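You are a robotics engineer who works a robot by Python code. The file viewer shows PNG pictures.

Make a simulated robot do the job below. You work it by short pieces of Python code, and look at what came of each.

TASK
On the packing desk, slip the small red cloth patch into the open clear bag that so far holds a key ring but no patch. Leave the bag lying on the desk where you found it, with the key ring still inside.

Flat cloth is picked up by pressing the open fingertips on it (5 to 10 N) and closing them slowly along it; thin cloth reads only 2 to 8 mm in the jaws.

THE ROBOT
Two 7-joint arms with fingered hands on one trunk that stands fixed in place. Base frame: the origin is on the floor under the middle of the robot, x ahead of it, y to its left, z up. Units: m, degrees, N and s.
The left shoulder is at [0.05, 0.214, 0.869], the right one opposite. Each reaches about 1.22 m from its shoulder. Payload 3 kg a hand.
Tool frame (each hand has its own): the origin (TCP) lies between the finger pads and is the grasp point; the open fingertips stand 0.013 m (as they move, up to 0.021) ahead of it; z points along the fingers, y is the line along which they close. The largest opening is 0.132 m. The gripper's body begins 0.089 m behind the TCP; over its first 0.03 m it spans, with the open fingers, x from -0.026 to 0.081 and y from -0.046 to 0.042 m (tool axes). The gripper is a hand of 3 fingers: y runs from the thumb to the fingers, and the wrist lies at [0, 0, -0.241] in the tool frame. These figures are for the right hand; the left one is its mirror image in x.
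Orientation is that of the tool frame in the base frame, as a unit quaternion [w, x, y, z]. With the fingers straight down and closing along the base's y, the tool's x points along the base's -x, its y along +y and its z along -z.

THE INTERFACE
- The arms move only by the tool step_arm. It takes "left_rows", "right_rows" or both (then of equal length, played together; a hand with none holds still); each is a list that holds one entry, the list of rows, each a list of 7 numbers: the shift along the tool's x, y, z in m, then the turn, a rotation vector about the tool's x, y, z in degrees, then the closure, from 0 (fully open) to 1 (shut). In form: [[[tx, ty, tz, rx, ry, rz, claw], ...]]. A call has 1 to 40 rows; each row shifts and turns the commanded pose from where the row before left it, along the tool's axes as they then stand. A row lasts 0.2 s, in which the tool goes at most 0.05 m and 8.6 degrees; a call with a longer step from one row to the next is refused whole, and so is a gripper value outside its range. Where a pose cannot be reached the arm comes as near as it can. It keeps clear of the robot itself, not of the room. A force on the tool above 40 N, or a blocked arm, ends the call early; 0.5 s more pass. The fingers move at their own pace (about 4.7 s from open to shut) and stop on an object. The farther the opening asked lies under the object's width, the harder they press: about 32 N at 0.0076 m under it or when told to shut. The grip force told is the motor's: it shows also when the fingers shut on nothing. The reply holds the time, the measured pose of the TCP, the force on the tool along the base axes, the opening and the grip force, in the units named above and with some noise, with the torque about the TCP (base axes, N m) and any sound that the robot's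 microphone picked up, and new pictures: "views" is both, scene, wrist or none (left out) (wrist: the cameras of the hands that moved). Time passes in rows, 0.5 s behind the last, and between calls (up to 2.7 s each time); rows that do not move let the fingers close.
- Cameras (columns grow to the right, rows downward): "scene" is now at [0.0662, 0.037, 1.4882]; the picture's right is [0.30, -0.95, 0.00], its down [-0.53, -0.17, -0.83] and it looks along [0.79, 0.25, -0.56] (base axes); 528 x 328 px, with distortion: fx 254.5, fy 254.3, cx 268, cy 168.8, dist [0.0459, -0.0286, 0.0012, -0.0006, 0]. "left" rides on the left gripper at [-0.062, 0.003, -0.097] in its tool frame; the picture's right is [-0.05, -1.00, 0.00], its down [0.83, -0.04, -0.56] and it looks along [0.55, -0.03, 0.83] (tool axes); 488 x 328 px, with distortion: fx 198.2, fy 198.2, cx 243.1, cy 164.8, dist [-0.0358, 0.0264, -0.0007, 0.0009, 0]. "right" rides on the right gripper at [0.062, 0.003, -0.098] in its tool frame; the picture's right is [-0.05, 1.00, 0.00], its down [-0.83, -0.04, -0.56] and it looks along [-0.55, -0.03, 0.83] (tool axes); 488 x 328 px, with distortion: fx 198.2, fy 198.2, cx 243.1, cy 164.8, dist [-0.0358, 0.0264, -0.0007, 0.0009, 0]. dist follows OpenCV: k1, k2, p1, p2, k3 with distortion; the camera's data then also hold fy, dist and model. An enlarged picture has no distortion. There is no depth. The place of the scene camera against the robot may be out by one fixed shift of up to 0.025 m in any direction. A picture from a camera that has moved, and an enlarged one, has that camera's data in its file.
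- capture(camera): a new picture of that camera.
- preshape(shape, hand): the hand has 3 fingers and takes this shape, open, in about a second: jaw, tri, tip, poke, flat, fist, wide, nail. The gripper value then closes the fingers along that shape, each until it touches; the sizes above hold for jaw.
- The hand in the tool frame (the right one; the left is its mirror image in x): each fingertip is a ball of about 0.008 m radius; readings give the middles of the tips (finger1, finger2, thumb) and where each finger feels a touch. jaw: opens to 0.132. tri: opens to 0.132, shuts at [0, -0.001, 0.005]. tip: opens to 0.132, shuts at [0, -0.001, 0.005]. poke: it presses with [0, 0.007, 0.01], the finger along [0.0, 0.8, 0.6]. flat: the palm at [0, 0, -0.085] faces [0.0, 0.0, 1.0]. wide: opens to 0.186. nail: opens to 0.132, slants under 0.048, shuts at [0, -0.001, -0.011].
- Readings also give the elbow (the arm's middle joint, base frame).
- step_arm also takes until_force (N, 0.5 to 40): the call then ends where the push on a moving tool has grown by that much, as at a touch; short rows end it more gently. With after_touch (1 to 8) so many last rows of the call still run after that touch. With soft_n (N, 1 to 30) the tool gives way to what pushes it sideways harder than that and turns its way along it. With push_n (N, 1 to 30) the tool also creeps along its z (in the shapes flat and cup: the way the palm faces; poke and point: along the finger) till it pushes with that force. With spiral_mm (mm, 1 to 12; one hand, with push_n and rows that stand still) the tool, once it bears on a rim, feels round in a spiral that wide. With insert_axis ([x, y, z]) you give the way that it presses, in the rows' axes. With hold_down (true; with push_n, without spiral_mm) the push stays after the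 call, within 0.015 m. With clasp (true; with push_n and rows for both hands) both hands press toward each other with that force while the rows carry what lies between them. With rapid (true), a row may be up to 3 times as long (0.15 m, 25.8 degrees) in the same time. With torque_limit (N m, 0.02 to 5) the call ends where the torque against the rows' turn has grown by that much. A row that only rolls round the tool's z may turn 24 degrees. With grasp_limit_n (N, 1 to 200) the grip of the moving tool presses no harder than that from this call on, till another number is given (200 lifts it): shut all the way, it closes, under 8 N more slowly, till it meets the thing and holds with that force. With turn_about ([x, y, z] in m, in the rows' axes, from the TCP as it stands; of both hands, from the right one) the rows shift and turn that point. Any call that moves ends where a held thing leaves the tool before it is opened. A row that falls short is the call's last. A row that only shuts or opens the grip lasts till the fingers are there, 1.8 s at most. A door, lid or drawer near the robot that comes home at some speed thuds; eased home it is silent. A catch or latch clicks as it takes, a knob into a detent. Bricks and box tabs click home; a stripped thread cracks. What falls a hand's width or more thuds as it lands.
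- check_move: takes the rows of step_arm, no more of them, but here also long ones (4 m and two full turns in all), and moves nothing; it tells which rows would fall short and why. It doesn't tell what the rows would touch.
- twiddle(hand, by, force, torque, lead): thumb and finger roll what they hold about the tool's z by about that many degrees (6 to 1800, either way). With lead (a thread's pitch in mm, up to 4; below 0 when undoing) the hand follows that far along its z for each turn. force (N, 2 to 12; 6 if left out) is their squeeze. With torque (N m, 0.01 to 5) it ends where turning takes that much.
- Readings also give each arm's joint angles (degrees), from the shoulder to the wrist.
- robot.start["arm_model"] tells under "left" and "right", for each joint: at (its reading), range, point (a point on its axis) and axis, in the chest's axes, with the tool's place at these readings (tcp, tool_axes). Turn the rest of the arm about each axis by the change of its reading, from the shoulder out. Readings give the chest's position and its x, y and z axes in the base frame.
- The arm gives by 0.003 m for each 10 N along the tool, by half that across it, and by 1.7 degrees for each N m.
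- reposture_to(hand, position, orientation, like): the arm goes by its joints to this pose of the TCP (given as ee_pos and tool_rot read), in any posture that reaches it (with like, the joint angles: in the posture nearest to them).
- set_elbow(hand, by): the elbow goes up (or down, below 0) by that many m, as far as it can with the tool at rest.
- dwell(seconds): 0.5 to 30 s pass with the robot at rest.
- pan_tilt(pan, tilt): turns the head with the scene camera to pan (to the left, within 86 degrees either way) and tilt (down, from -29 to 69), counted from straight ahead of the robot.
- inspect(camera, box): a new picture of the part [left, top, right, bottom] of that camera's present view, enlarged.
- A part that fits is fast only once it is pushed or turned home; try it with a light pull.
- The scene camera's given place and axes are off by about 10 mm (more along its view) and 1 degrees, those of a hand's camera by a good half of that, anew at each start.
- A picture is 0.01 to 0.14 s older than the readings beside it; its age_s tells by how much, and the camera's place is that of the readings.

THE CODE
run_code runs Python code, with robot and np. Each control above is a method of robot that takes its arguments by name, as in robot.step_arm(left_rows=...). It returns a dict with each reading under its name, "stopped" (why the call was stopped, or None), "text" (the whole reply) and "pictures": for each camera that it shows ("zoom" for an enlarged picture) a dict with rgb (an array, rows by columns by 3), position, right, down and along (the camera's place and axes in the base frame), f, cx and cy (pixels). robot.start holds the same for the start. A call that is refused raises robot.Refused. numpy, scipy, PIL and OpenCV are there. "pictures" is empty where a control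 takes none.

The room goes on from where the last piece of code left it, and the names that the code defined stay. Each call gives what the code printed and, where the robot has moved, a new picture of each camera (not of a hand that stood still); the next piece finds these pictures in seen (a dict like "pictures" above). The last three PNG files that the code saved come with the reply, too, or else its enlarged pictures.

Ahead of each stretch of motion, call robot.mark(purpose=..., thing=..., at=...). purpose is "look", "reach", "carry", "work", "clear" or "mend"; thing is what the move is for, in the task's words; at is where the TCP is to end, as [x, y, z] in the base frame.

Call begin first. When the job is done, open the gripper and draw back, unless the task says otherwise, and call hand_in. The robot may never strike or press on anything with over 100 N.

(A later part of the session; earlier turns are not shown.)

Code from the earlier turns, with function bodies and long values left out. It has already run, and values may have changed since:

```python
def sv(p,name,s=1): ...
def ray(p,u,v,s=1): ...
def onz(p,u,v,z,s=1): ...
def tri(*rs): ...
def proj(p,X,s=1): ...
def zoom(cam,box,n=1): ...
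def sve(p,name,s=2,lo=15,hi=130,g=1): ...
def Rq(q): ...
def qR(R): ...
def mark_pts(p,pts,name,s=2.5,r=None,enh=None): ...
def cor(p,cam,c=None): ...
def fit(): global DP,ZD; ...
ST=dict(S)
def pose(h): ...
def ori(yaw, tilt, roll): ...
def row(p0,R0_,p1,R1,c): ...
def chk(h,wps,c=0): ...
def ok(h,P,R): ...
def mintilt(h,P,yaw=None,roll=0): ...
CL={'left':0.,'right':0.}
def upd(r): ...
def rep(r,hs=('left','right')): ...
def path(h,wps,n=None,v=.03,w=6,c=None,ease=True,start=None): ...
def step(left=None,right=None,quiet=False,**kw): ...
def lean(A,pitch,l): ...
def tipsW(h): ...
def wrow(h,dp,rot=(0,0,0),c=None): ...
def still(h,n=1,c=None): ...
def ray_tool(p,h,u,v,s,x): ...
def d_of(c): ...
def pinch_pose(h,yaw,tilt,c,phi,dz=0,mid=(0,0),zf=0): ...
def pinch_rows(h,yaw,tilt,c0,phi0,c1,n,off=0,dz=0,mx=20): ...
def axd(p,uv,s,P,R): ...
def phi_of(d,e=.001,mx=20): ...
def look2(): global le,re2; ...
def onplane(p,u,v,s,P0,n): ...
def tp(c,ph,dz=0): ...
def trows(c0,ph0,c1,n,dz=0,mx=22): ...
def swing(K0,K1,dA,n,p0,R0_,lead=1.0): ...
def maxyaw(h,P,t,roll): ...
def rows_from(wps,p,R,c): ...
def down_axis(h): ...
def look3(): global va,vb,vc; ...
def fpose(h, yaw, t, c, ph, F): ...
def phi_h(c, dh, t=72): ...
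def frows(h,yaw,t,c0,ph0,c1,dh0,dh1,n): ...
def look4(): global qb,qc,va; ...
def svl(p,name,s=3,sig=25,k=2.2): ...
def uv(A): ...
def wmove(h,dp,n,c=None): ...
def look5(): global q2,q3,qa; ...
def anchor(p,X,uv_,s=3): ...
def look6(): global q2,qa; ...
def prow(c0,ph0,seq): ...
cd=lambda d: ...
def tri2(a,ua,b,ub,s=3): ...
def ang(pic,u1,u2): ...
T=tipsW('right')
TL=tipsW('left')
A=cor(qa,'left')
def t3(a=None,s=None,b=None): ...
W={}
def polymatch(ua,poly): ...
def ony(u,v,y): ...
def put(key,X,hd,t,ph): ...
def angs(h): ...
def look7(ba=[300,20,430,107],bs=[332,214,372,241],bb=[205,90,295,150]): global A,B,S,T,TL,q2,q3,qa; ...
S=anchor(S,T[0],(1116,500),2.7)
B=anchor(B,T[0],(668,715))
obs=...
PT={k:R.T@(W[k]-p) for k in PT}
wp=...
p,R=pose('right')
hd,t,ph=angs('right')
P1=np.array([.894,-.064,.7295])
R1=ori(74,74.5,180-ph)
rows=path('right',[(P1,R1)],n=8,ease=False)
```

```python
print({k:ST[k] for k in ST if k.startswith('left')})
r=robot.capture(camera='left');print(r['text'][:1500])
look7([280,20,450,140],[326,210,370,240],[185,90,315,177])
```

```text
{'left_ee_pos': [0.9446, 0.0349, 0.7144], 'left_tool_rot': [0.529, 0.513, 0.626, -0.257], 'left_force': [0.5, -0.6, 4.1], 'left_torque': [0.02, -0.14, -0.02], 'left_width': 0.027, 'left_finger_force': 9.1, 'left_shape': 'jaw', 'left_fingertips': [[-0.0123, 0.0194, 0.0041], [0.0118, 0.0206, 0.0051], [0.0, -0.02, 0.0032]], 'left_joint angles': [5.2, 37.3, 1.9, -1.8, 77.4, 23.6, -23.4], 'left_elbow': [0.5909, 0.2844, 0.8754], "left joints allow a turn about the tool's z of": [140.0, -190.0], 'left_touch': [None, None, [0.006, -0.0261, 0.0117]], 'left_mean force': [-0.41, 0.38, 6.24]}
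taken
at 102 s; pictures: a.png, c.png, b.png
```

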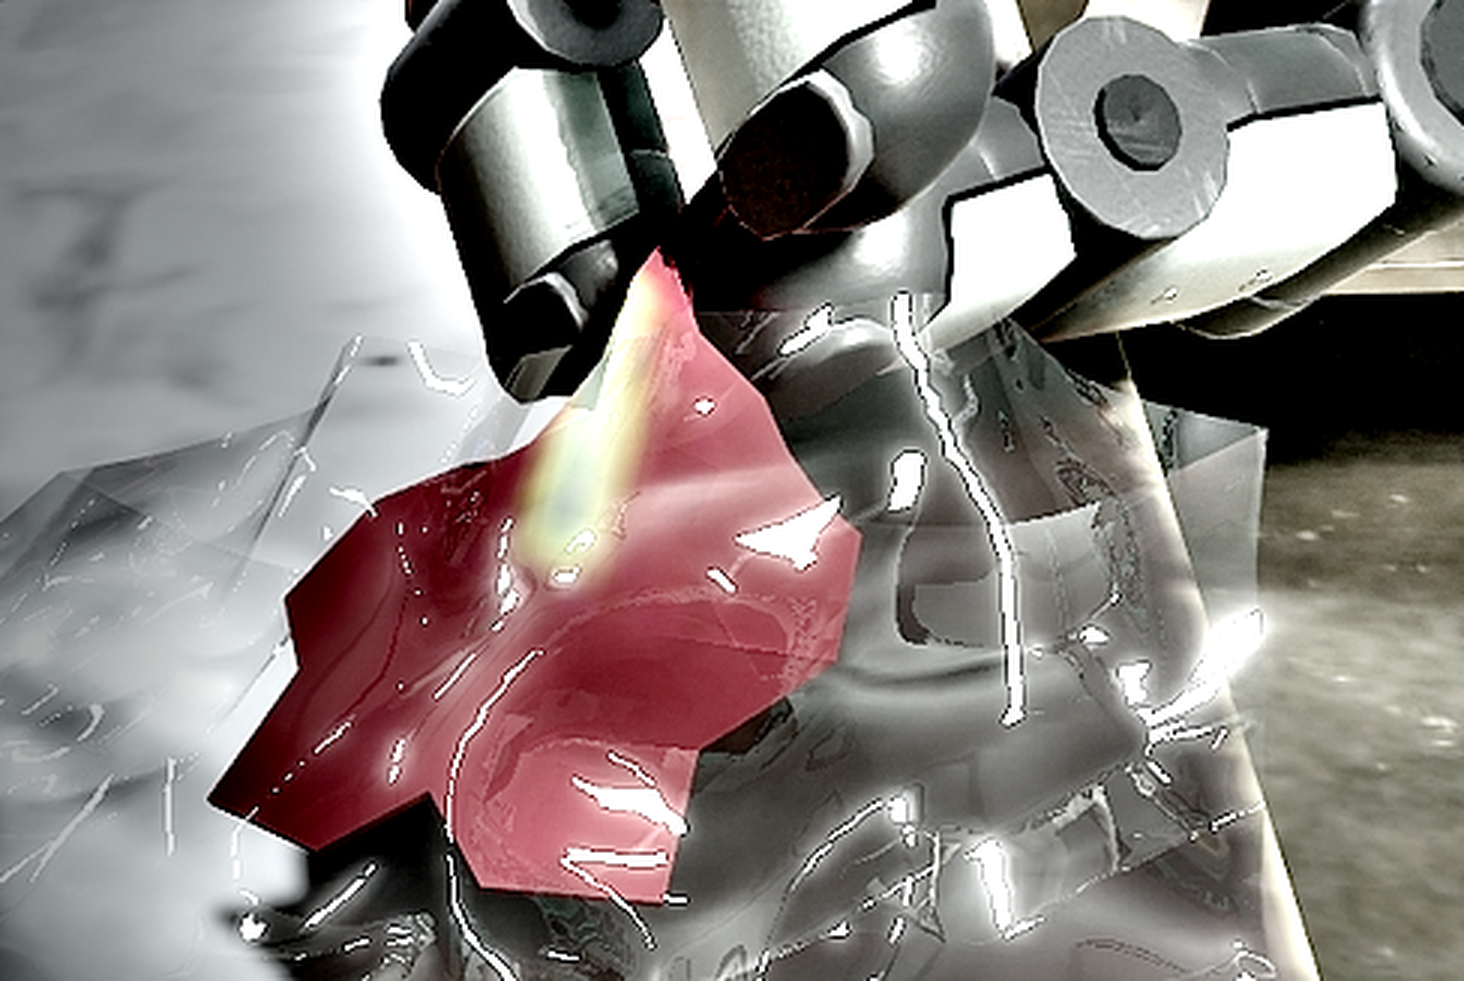

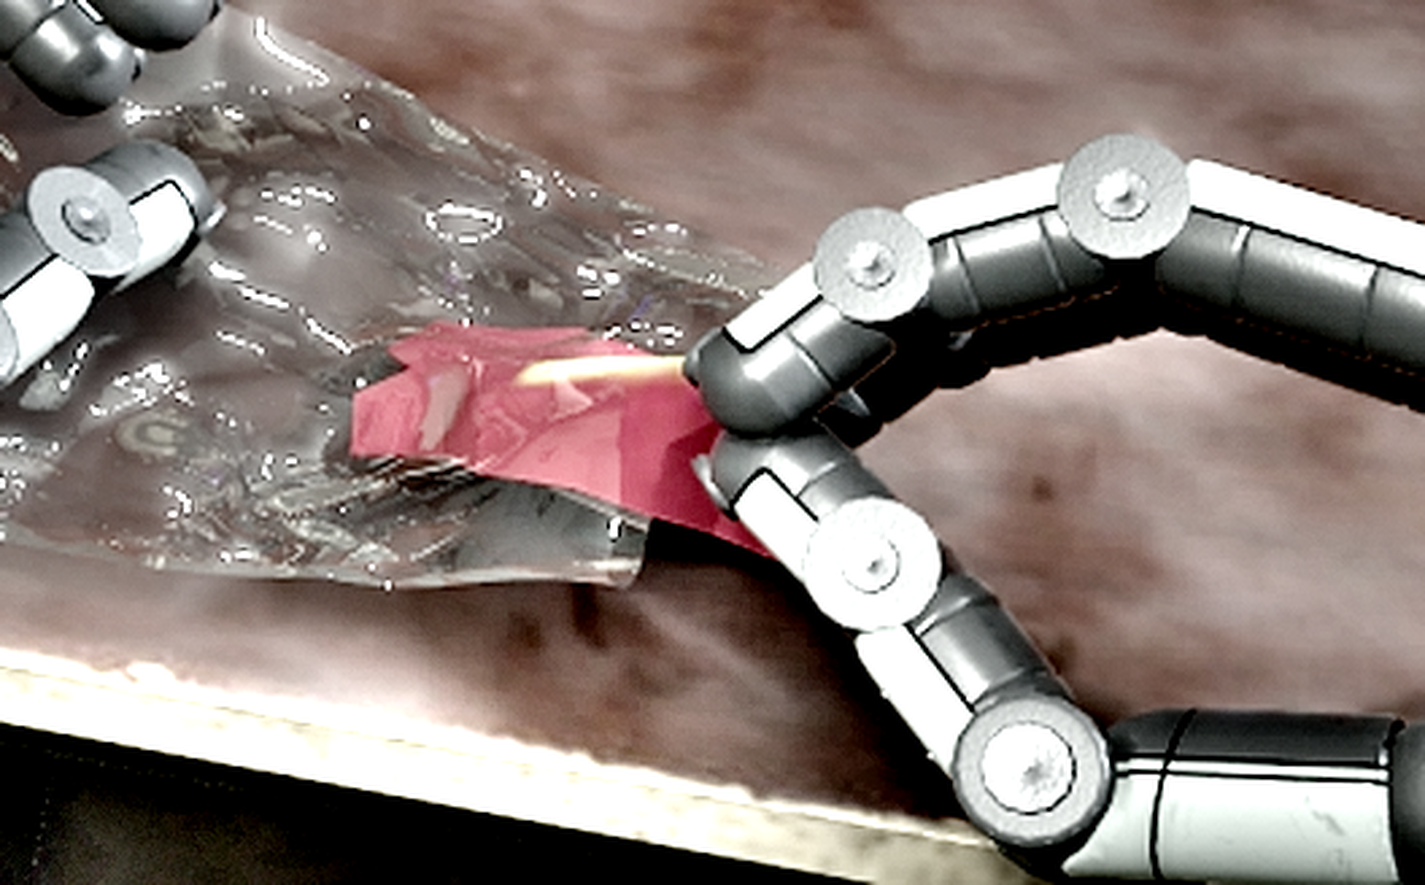

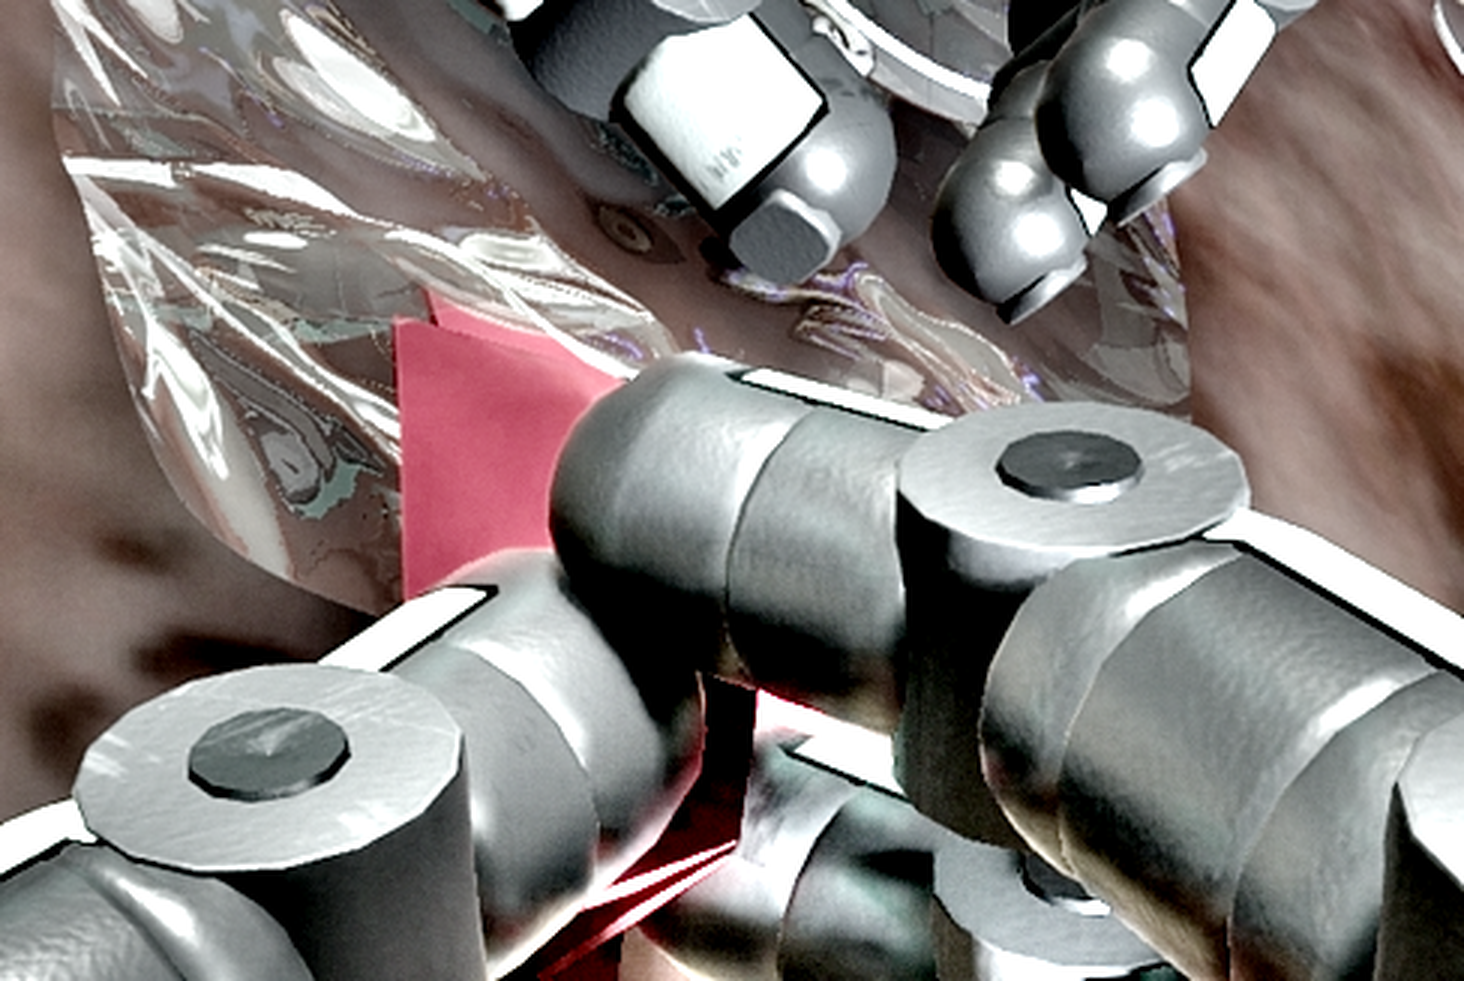

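```python
r=step(right=wmove('right',[.002,.008,-.002],4),left=still('left',4,.775))
print(r.get('left_touch'))
look7([280,20,450,140],[326,210,370,240],[185,90,315,177])
```

```text
stopped: None t 102.9
left {'ee_pos': [0.9444, 0.0351, 0.7143], 'tool_rot': [0.529, 0.51, 0.626, -0.259], 'force': [1.4, -0.1, 3.1], 'torque': [-0.02, 0.06, -0.02], 'width': 0.0299, 'finger_force': 0.0, 'shape': 'jaw', 'fingertips': [[-0.012, 0.0226, 0.0062], [0.012, 0.0246, 0.0044], [-0.0001, -0.0228, 0.0047]], 'touch': [None, None, [0.0077, -0.0255, 0.0096]], 'joint angles': [5.2, 37.3, 1.9, -1.7, 77.4, 23.6, -23.3], "joints allow a turn about the tool's z of": [140.0, -190.0]}
right {'ee_pos': [0.8978, -0.0562, 0.7272], 'tool_rot': [-0.196, 0.455, 0.652, 0.574], 'force': [-0.3, 0.1, -0.5], 'torque': [-0.01, 0.03, 0.0], 'width': 0.0001, 'finger_force': 4.3, 'shape': 'jaw', 'fingertips': [[0.0124, 0.0043, 0.004], [-0.0121, 0.0055, 0.0051], [0.0, -0.0053, 0.0021]], 'joint angles': [11.2, 35.8, 0.3, 0.5, -103.1, -27.0, 125.7], "joints allow a turn about the tool's z of": [40.0, -300.0]}
[None, None, [0.0077, -0.0255, 0.0096]]
at 103 s; pictures: scene, right, left, a.png, c.png, b.png
```

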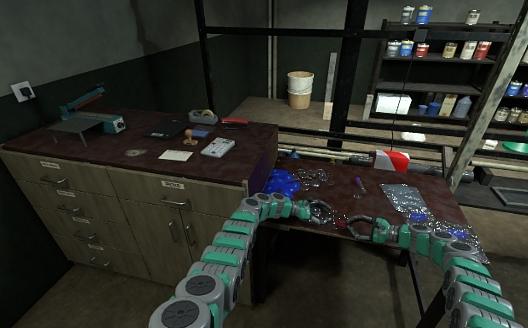

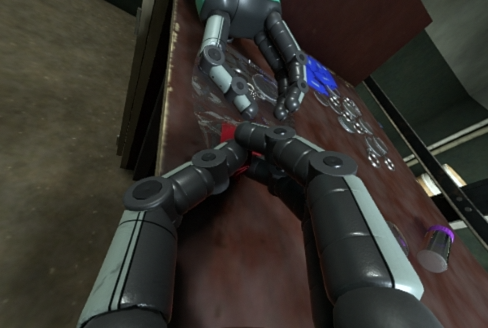

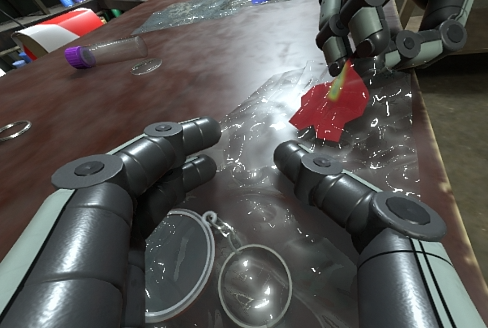

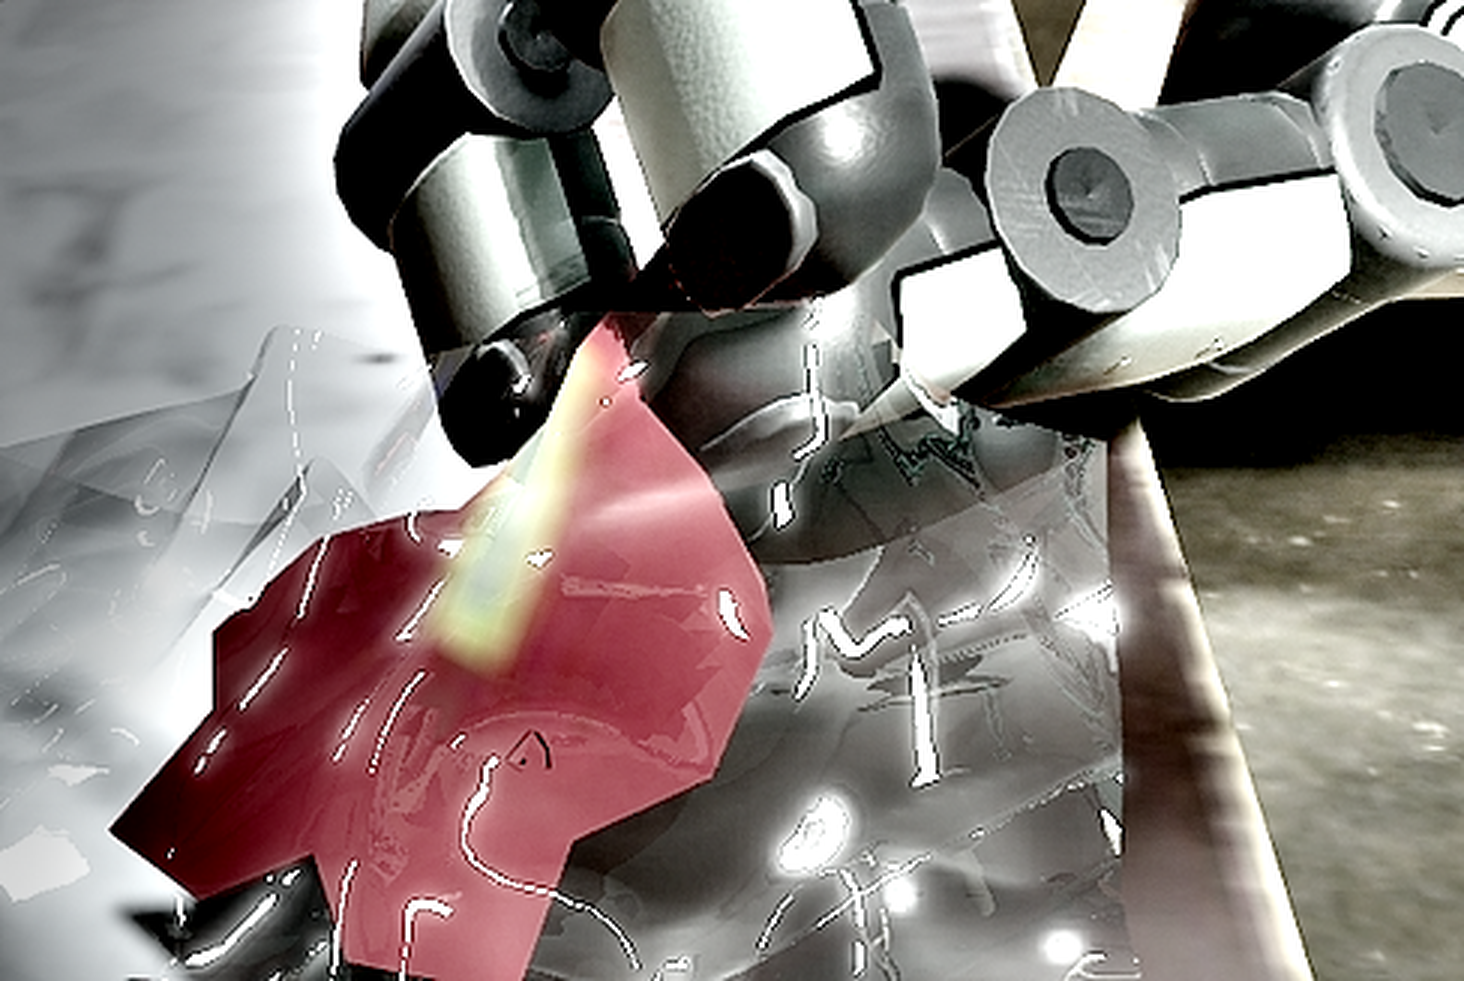

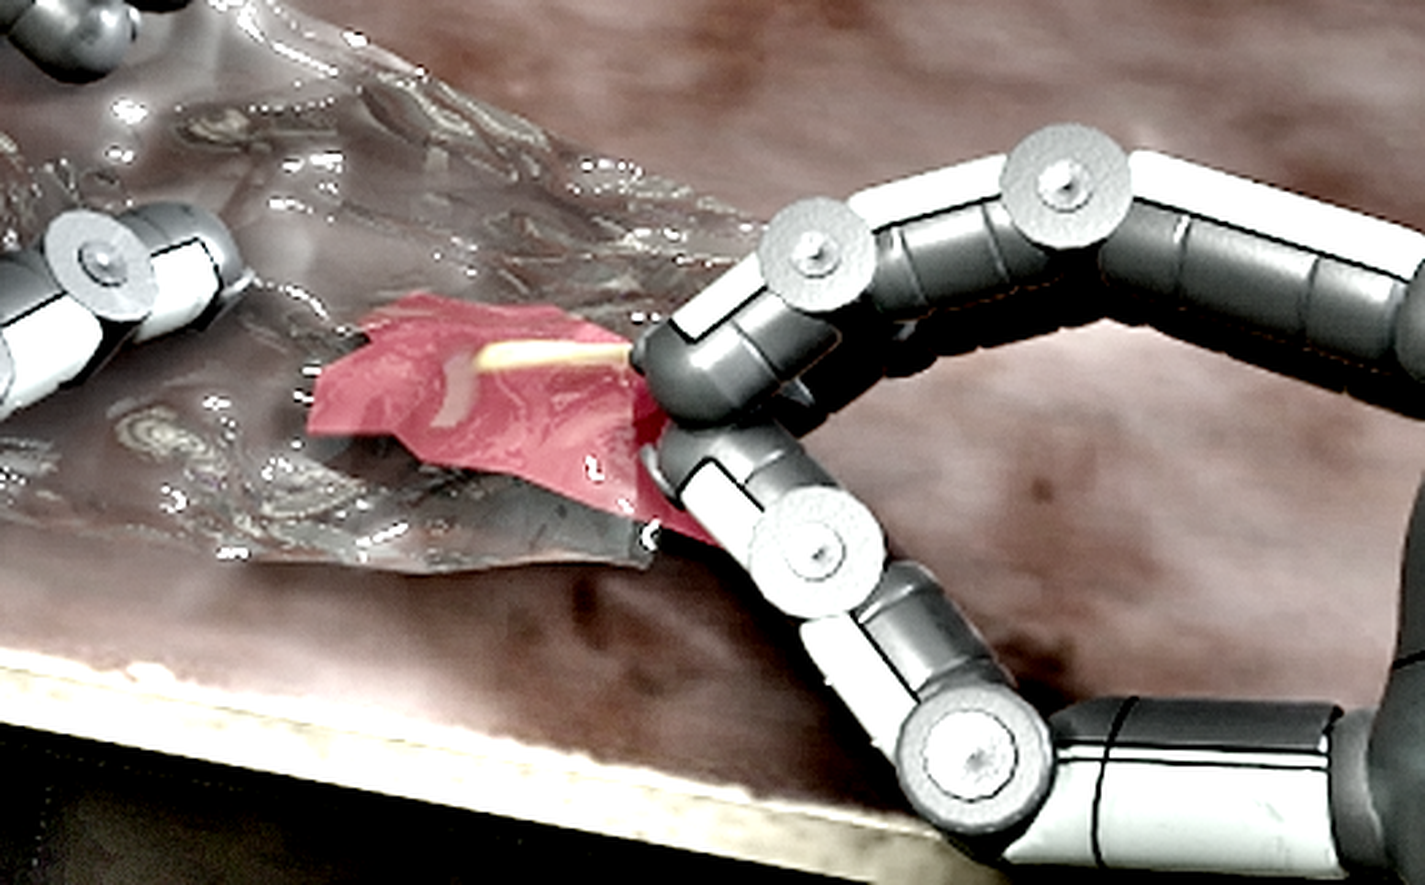

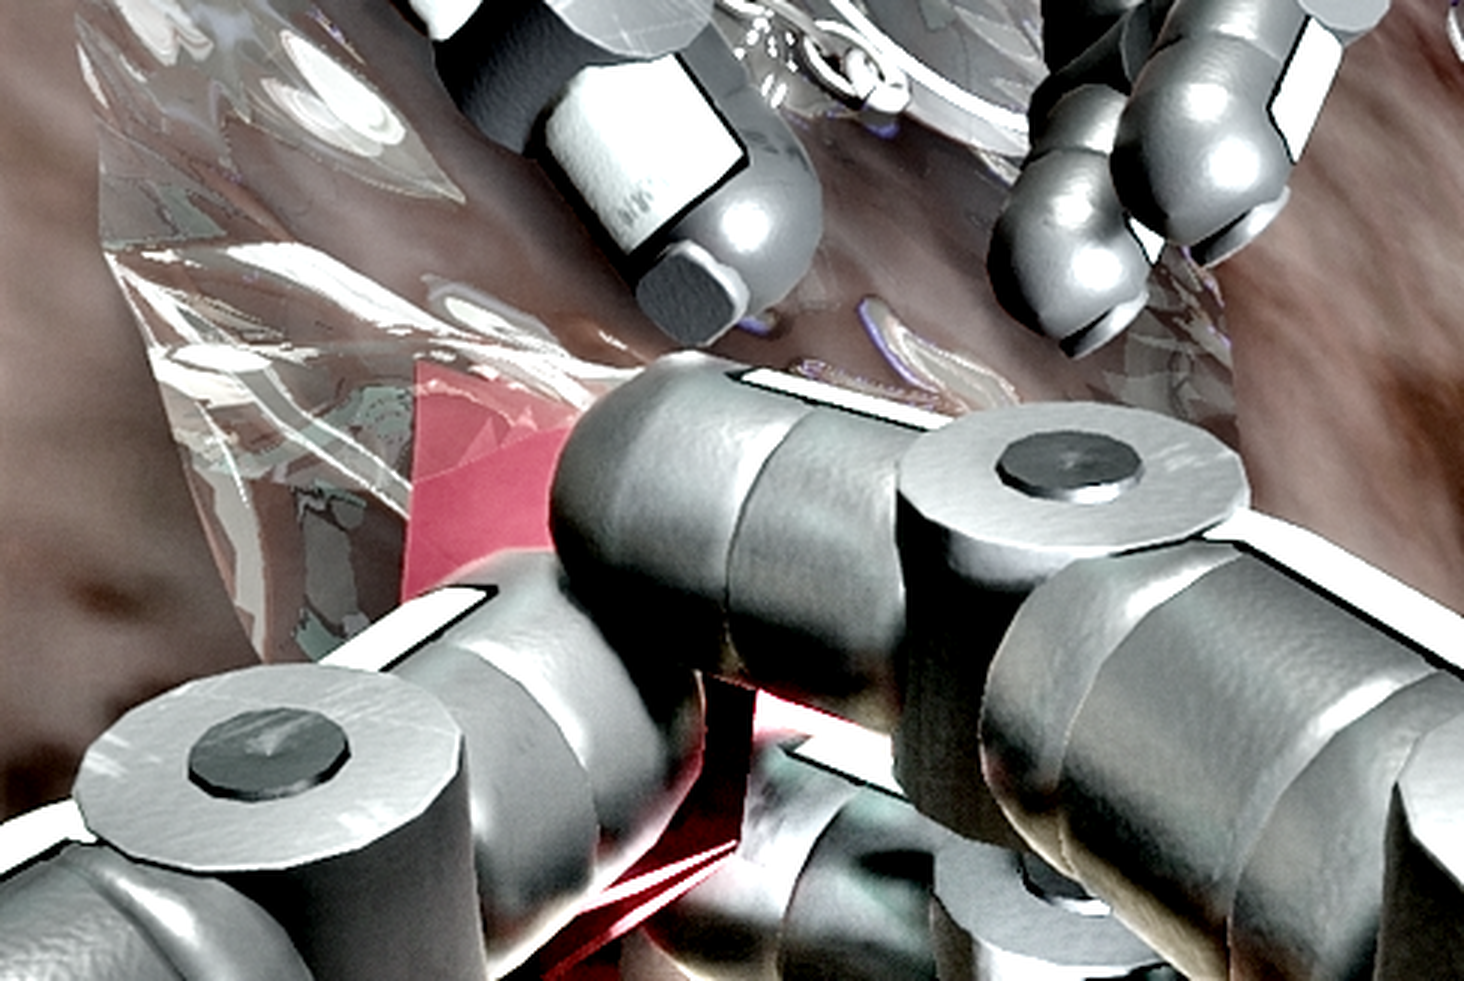

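```python
p,R=pose('right');T=tipsW('right');print(T)
m=(T[1]+T[2])/2
hd,t,ph=angs('right')
seq=[(.985,ph,0,0),(.95,33,0,0),(.91,27,-.002,.001),(.87,21,-.005,.003),(.83,15,-.009,.005)]
pp,RR=pinch_pose('right',hd,t,1.,ph);rows=[]
for c,f,dy,dz in seq:
    p1,R1=pinch_pose('right',hd,t,c,f,dz,mid=(0,dy));rows.append(row(pp,RR,p1,R1,c));pp,RR=p1,R1
robot.mark(purpose='clear',thing='red cloth patch',at=[0.899,-0.066,0.731])
r=step(right=rows+still('right',1,.83))
print(tipsW('right'),ST['left_width'],ST['left_force'])
look7([280,20,450,140],[326,210,370,240],[185,90,335,190])
```

```text
[array([ 0.8961, -0.0482,  0.7382]), array([ 0.9098, -0.0563,  0.7196]), array([ 0.894 , -0.0539,  0.7236])]
stopped: None t 104.6
right {'ee_pos': [0.8976, -0.0663, 0.7334], 'tool_rot': [-0.3, 0.569, 0.557, 0.526], 'force': [-0.5, -0.5, -0.2], 'torque': [0.03, 0.0, -0.01], 'width': 0.0213, 'finger_force': 0.1, 'shape': 'jaw', 'fingertips': [[0.0119, 0.019, 0.005], [-0.0118, 0.0188, 0.0064], [0.0004, -0.0195, 0.0043]], 'joint angles': [8.0, 36.1, 3.0, -0.2, -102.5, -28.0, 148.9], "joints allow a turn about the tool's z of": [20.0, -320.0]}
[array([ 0.9149, -0.0617,  0.7478]), array([ 0.9192, -0.0679,  0.7253]), array([ 0.8802, -0.0583,  0.7279])] 0.0285 [0.5, 0.1, 4.8]
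at 105 s; pictures: scene, right, a.png, c.png, b.png
```

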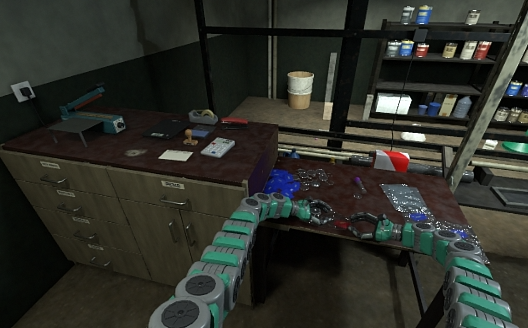

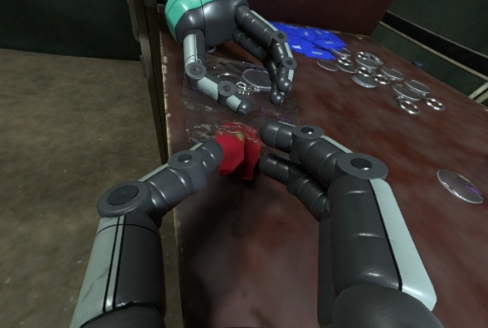

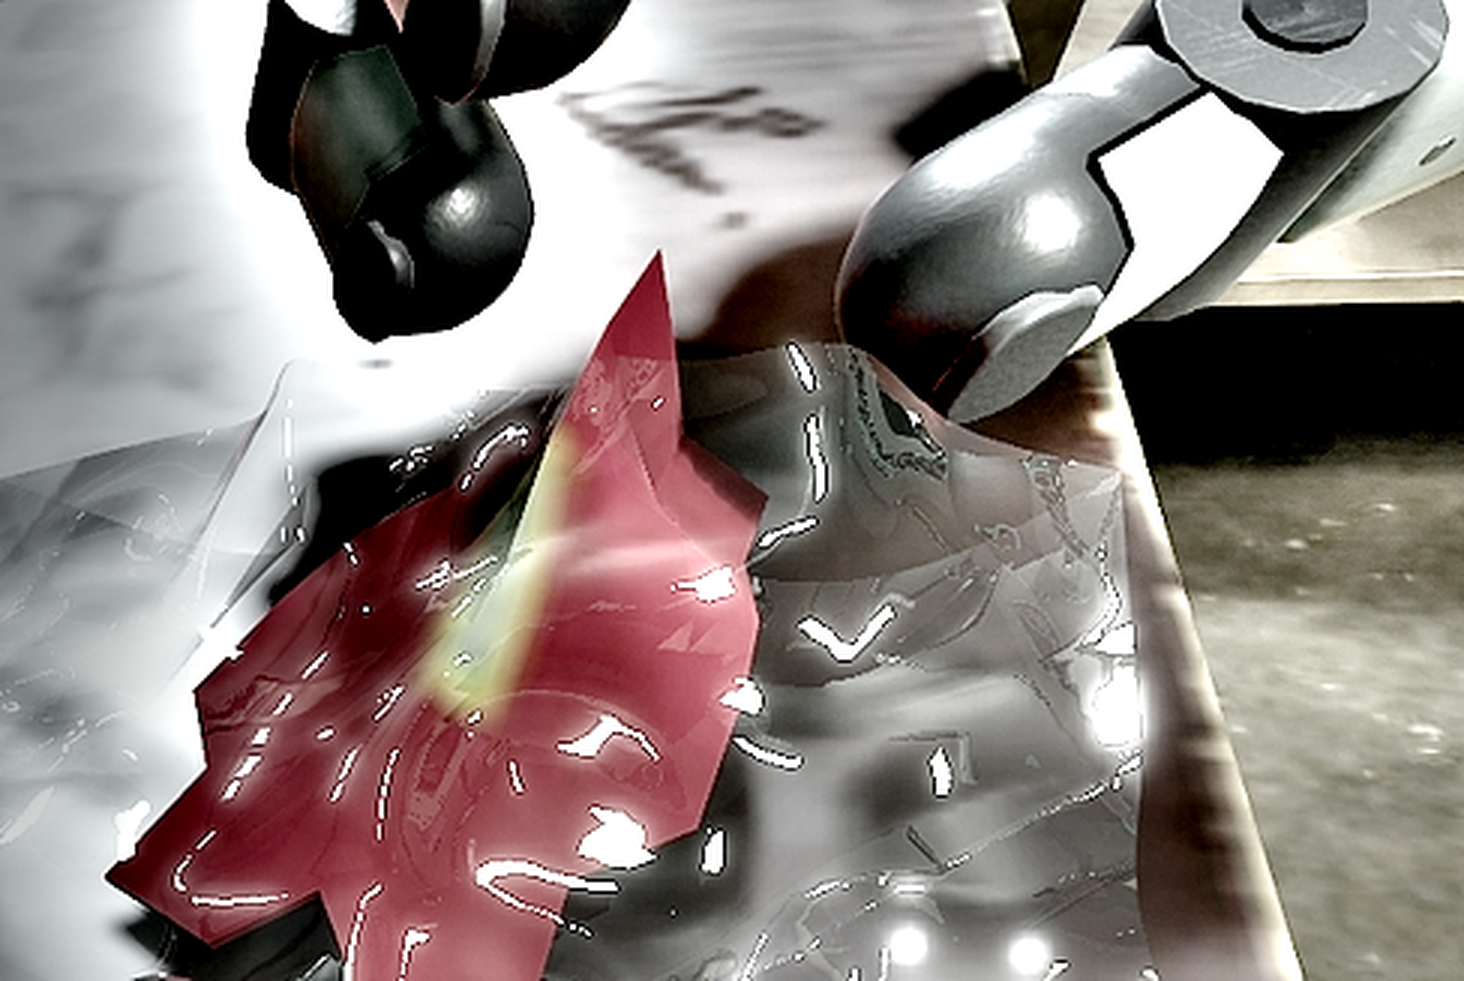

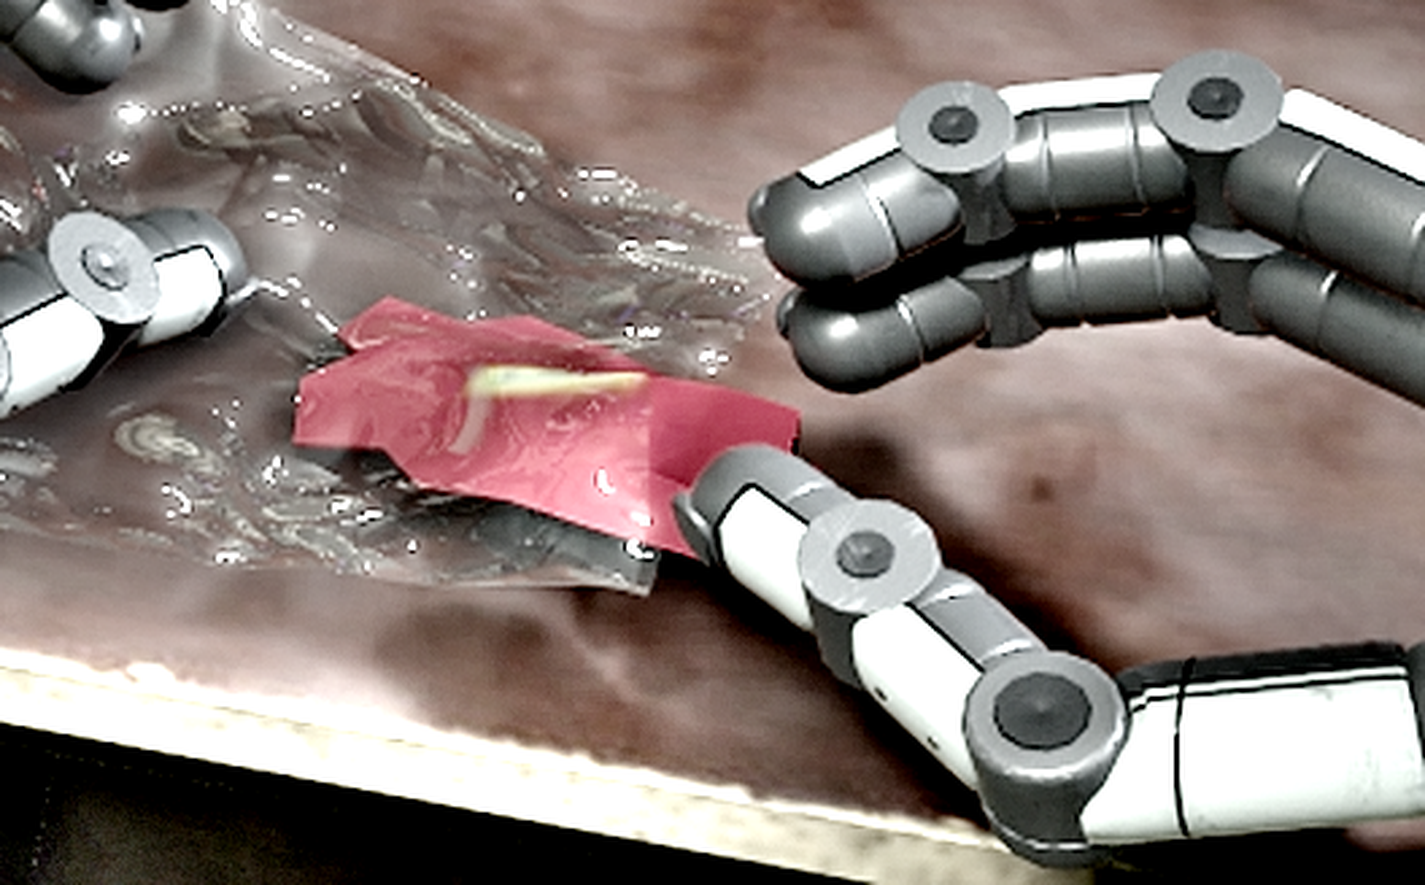

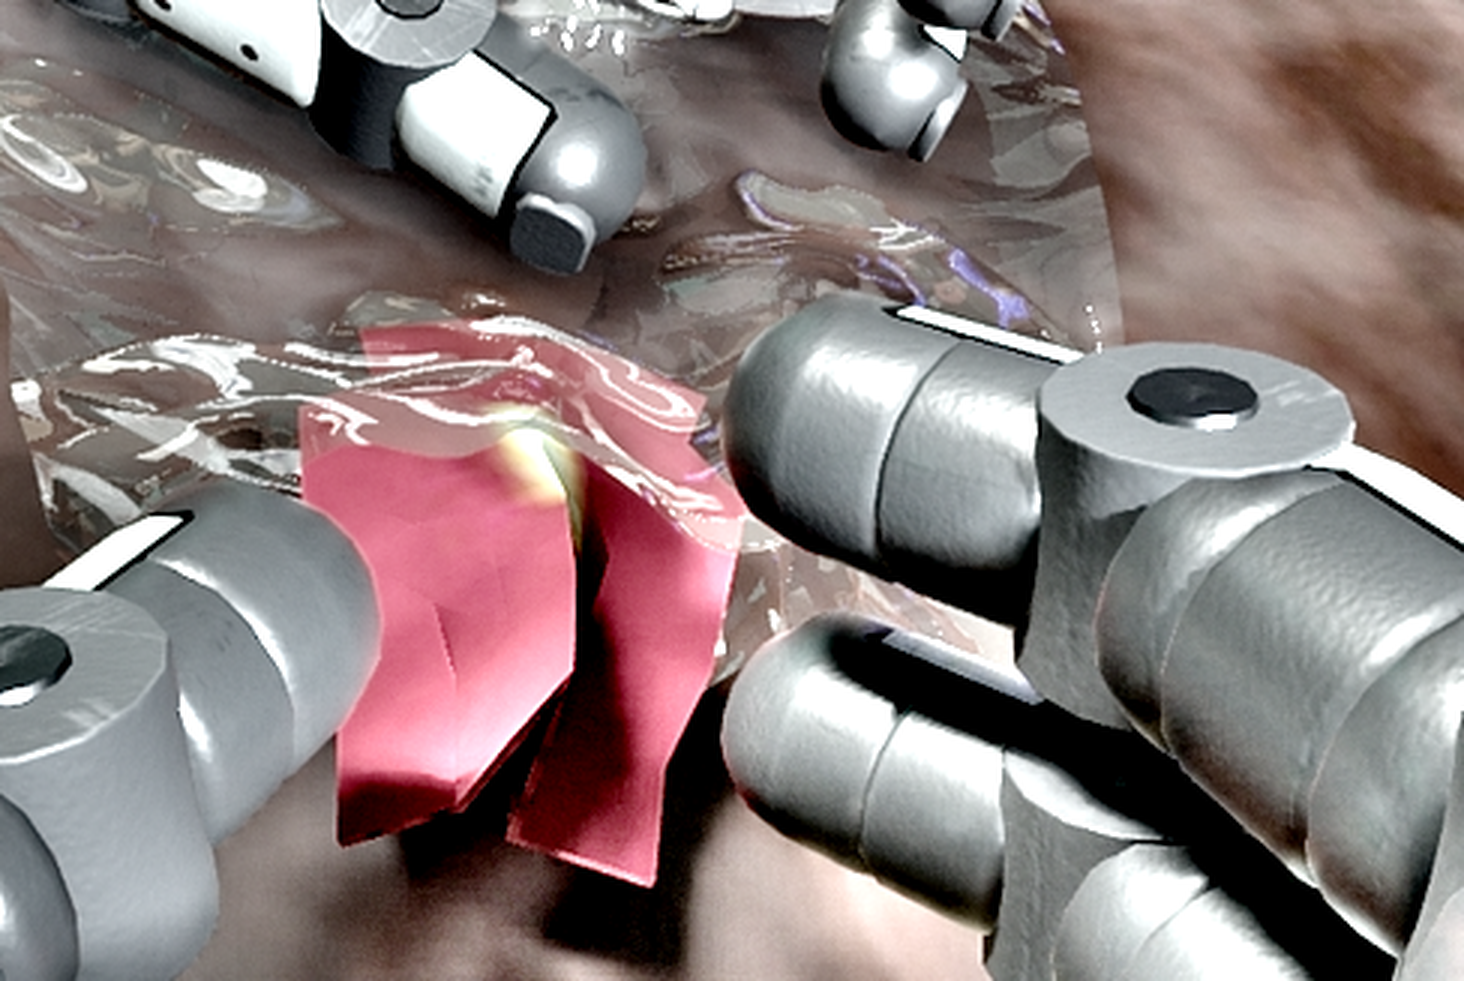

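```python
S=anchor(S,T[0],(820,232),2.7);B=anchor(B,T[0],(840,415));A=anchor(A,T[1],(430,225))
obs={'fin':((660,250),(800,412),(574,668)),'rl':((767,497),None,(340,845)),'fb':((682,440),None,(455,808)),'FR':((106,877),(388,297),(705,397)),'shL':((700,828),(420,485),(301,408)),'corner':((1120,470),(650,596),None),'toplip':((635,358),(650,385),(530,425)),'crest':((830,342),(648,470),None)}
for k,v in obs.items():
    X,e=t3(*v);W[k]=X;print(k,X,e)
print('rr',onz(B,653,885,.708,3),onz(B,510,840,.709,3))
for ua in [(1020,530),(900,578),(760,572)]:print('low',ony(*ua,-.050))
for ua in [(1030,455),(950,420),(850,343),(700,355),(560,380),(470,385),(290,362)]:print('top',ony(*ua,-.046))
print(TL,angs('left'))
```

```text
fin [ 0.9016 -0.063   0.7259] [0.0013 0.0006 0.0008]
rl [ 0.8882 -0.0614  0.7051] [0.0011 0.0011]
fb [ 0.896  -0.0621  0.7098] [0.001 0.001]
FR [ 0.9335 -0.0079  0.7008] [0.0013 0.0007 0.0006]
shL [ 0.8916 -0.0154  0.7062] [0.0017 0.0009 0.001 ]
corner [ 0.868  -0.046   0.7179] [0.0012 0.0012]
toplip [ 0.9019 -0.0424  0.7271] [0.0008 0.0016 0.0021]
crest [ 0.8876 -0.0449  0.7252] [0.0015 0.0015]
rr [ 0.9111 -0.0688  0.708 ] [ 0.9008 -0.0647  0.709 ]
low [ 0.8704 -0.05    0.7095]
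low [ 0.877  -0.05    0.7048]
low [ 0.8872 -0.05    0.7047]
top [ 0.873  -0.046   0.7178]
top [ 0.8789 -0.046   0.7203]
top [ 0.8871 -0.046   0.7259]
top [ 0.8967 -0.046   0.7249]
top [ 0.9061 -0.046   0.7229]
top [ 0.9127 -0.046   0.7223]
top [ 0.927 -0.046  0.724]
[array([0.9665, 0.0334, 0.7289]), array([0.9683, 0.0438, 0.7069]), array([0.9239, 0.0222, 0.7085])] (np.float64(-65.21131712596826), np.float64(72.165969992454), np.float64(13.038297413441569))
at 105 s; pictures: none, as the robot has not moved
```

```python
p,R=pose('right');T=tipsW('right');hd,t,ph=angs('right');print(hd,t,ph)
cP=cd(.058)
F0=T[1]
keys=[(0,hd,t,.83,ph,F0),(.45,63,72,.76,2,[.912,-.080,.7255]),(.8,54,70.5,.71,-3,[.902,-.080,.7215]),(1,50,70,cP,-4,[.8995,-.077,.7172])]
def interp_keys(keys,n):
    ts=[k[0] for k in keys];out=[]
    for s in np.linspace(0,1,n+1):
        v=[np.interp(s,ts,[k[i] for k in keys]) for i in range(1,5)]
        F=[np.interp(s,ts,[k[5][j] for k in keys]) for j in range(3)]
        out.append((*v,F))
    return out
def krows(h,keys,n):
    ks=interp_keys(keys,n);ps=[fpose(h,*k) for k in ks]
    return [row(*ps[i],*ps[i+1],ks[i+1][2]) for i in range(n)]
rrows=krows('right',keys,8)
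hl,tl,phl=angs('left');TL=tipsW('left')
lrows=krows('left',[(0,hl,tl,CL['left'],phl,TL[1]),(1,hl+1.5,tl-1,CL['left'],-5,TL[1]+[0,0,.0002])],8)
print(robot.check_move(right_rows=[rrows],left_rows=[lrows])['text'])
print(chk('right',[fpose('right',50,70,cP,-4,[.8995,-.077,.7172]),fpose('right',50,70,cP,-4,[.904,-.027,.714])],cP))
```

```text
74.08734769358672 74.50521094336985 14.69147410698119
every row is in reach
left fingertips at the last pose, as now bent (base frame): [[0.973, 0.034, 0.729], [0.968, 0.042, 0.706], [0.929, 0.017, 0.721]]
right fingertips at the last pose, as now bent (base frame): [[0.9, -0.066, 0.742], [0.894, -0.07, 0.719], [0.867, -0.043, 0.733]]
every row is in reach
right fingertips at the last pose, as now bent (base frame): [[0.905, -0.014, 0.738], [0.899, -0.019, 0.715], [0.871, 0.008, 0.729]]
at 105 s; pictures: scene
```

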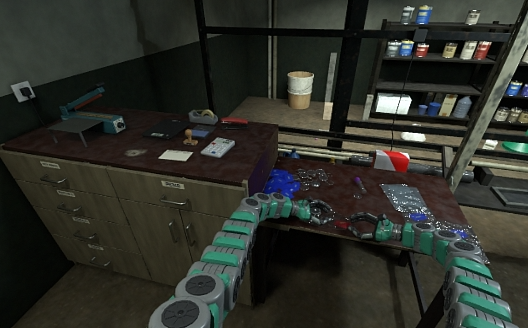

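```python
robot.mark(purpose='work',thing='red cloth patch, pushed into the bag',at=[float(x) for x in fpose('right',50,70,cP,-4,[.904,-.027,.714])[0]])
r=step(right=rrows,left=lrows)
print(tipsW('right'),tipsW('left'))
look7([280,20,450,140],[326,210,370,240],[185,90,335,190])
```

```text
stopped: None t 106.7
left {'ee_pos': [0.9486, 0.0321, 0.7225], 'tool_rot': [0.482, 0.403, 0.707, -0.324], 'force': [1.2, 0.5, 3.8], 'torque': [0.08, -0.11, 0.01], 'width': 0.0279, 'finger_force': 0.1, 'shape': 'jaw', 'fingertips': [[-0.012, 0.0226, 0.0062], [0.0113, 0.0219, 0.0046], [-0.0003, -0.0241, 0.0043]], 'joint angles': [4.3, 35.2, 2.1, 1.3, 78.4, 22.6, -10.8], "joints allow a turn about the tool's z of": [170.0, -180.0]}
right {'ee_pos': [0.8786, -0.059, 0.733], 'tool_rot': [-0.26, 0.754, 0.319, 0.513], 'force': [0.0, 0.4, 0.4], 'torque': [0.02, -0.03, -0.01], 'width': 0.0393, 'finger_force': 0.0, 'shape': 'jaw', 'fingertips': [[0.0118, 0.0295, 0.006], [-0.0123, 0.0291, 0.0056], [0.0002, -0.0295, 0.0032]], 'joint angles': [3.8, 25.7, 3.0, 17.7, -75.2, -18.7, 126.7], "joints allow a turn about the tool's z of": [40.0, -320.0]}
[array([ 0.9075, -0.0717,  0.7401]), array([ 0.9004, -0.0769,  0.7177]), array([ 0.8586, -0.0371,  0.734 ])] [array([0.9737, 0.0343, 0.7302]), array([0.9675, 0.0413, 0.7088]), array([0.9292, 0.0172, 0.7231])]
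at 107 s; pictures: scene, right, left, a.png, c.png, b.png
```

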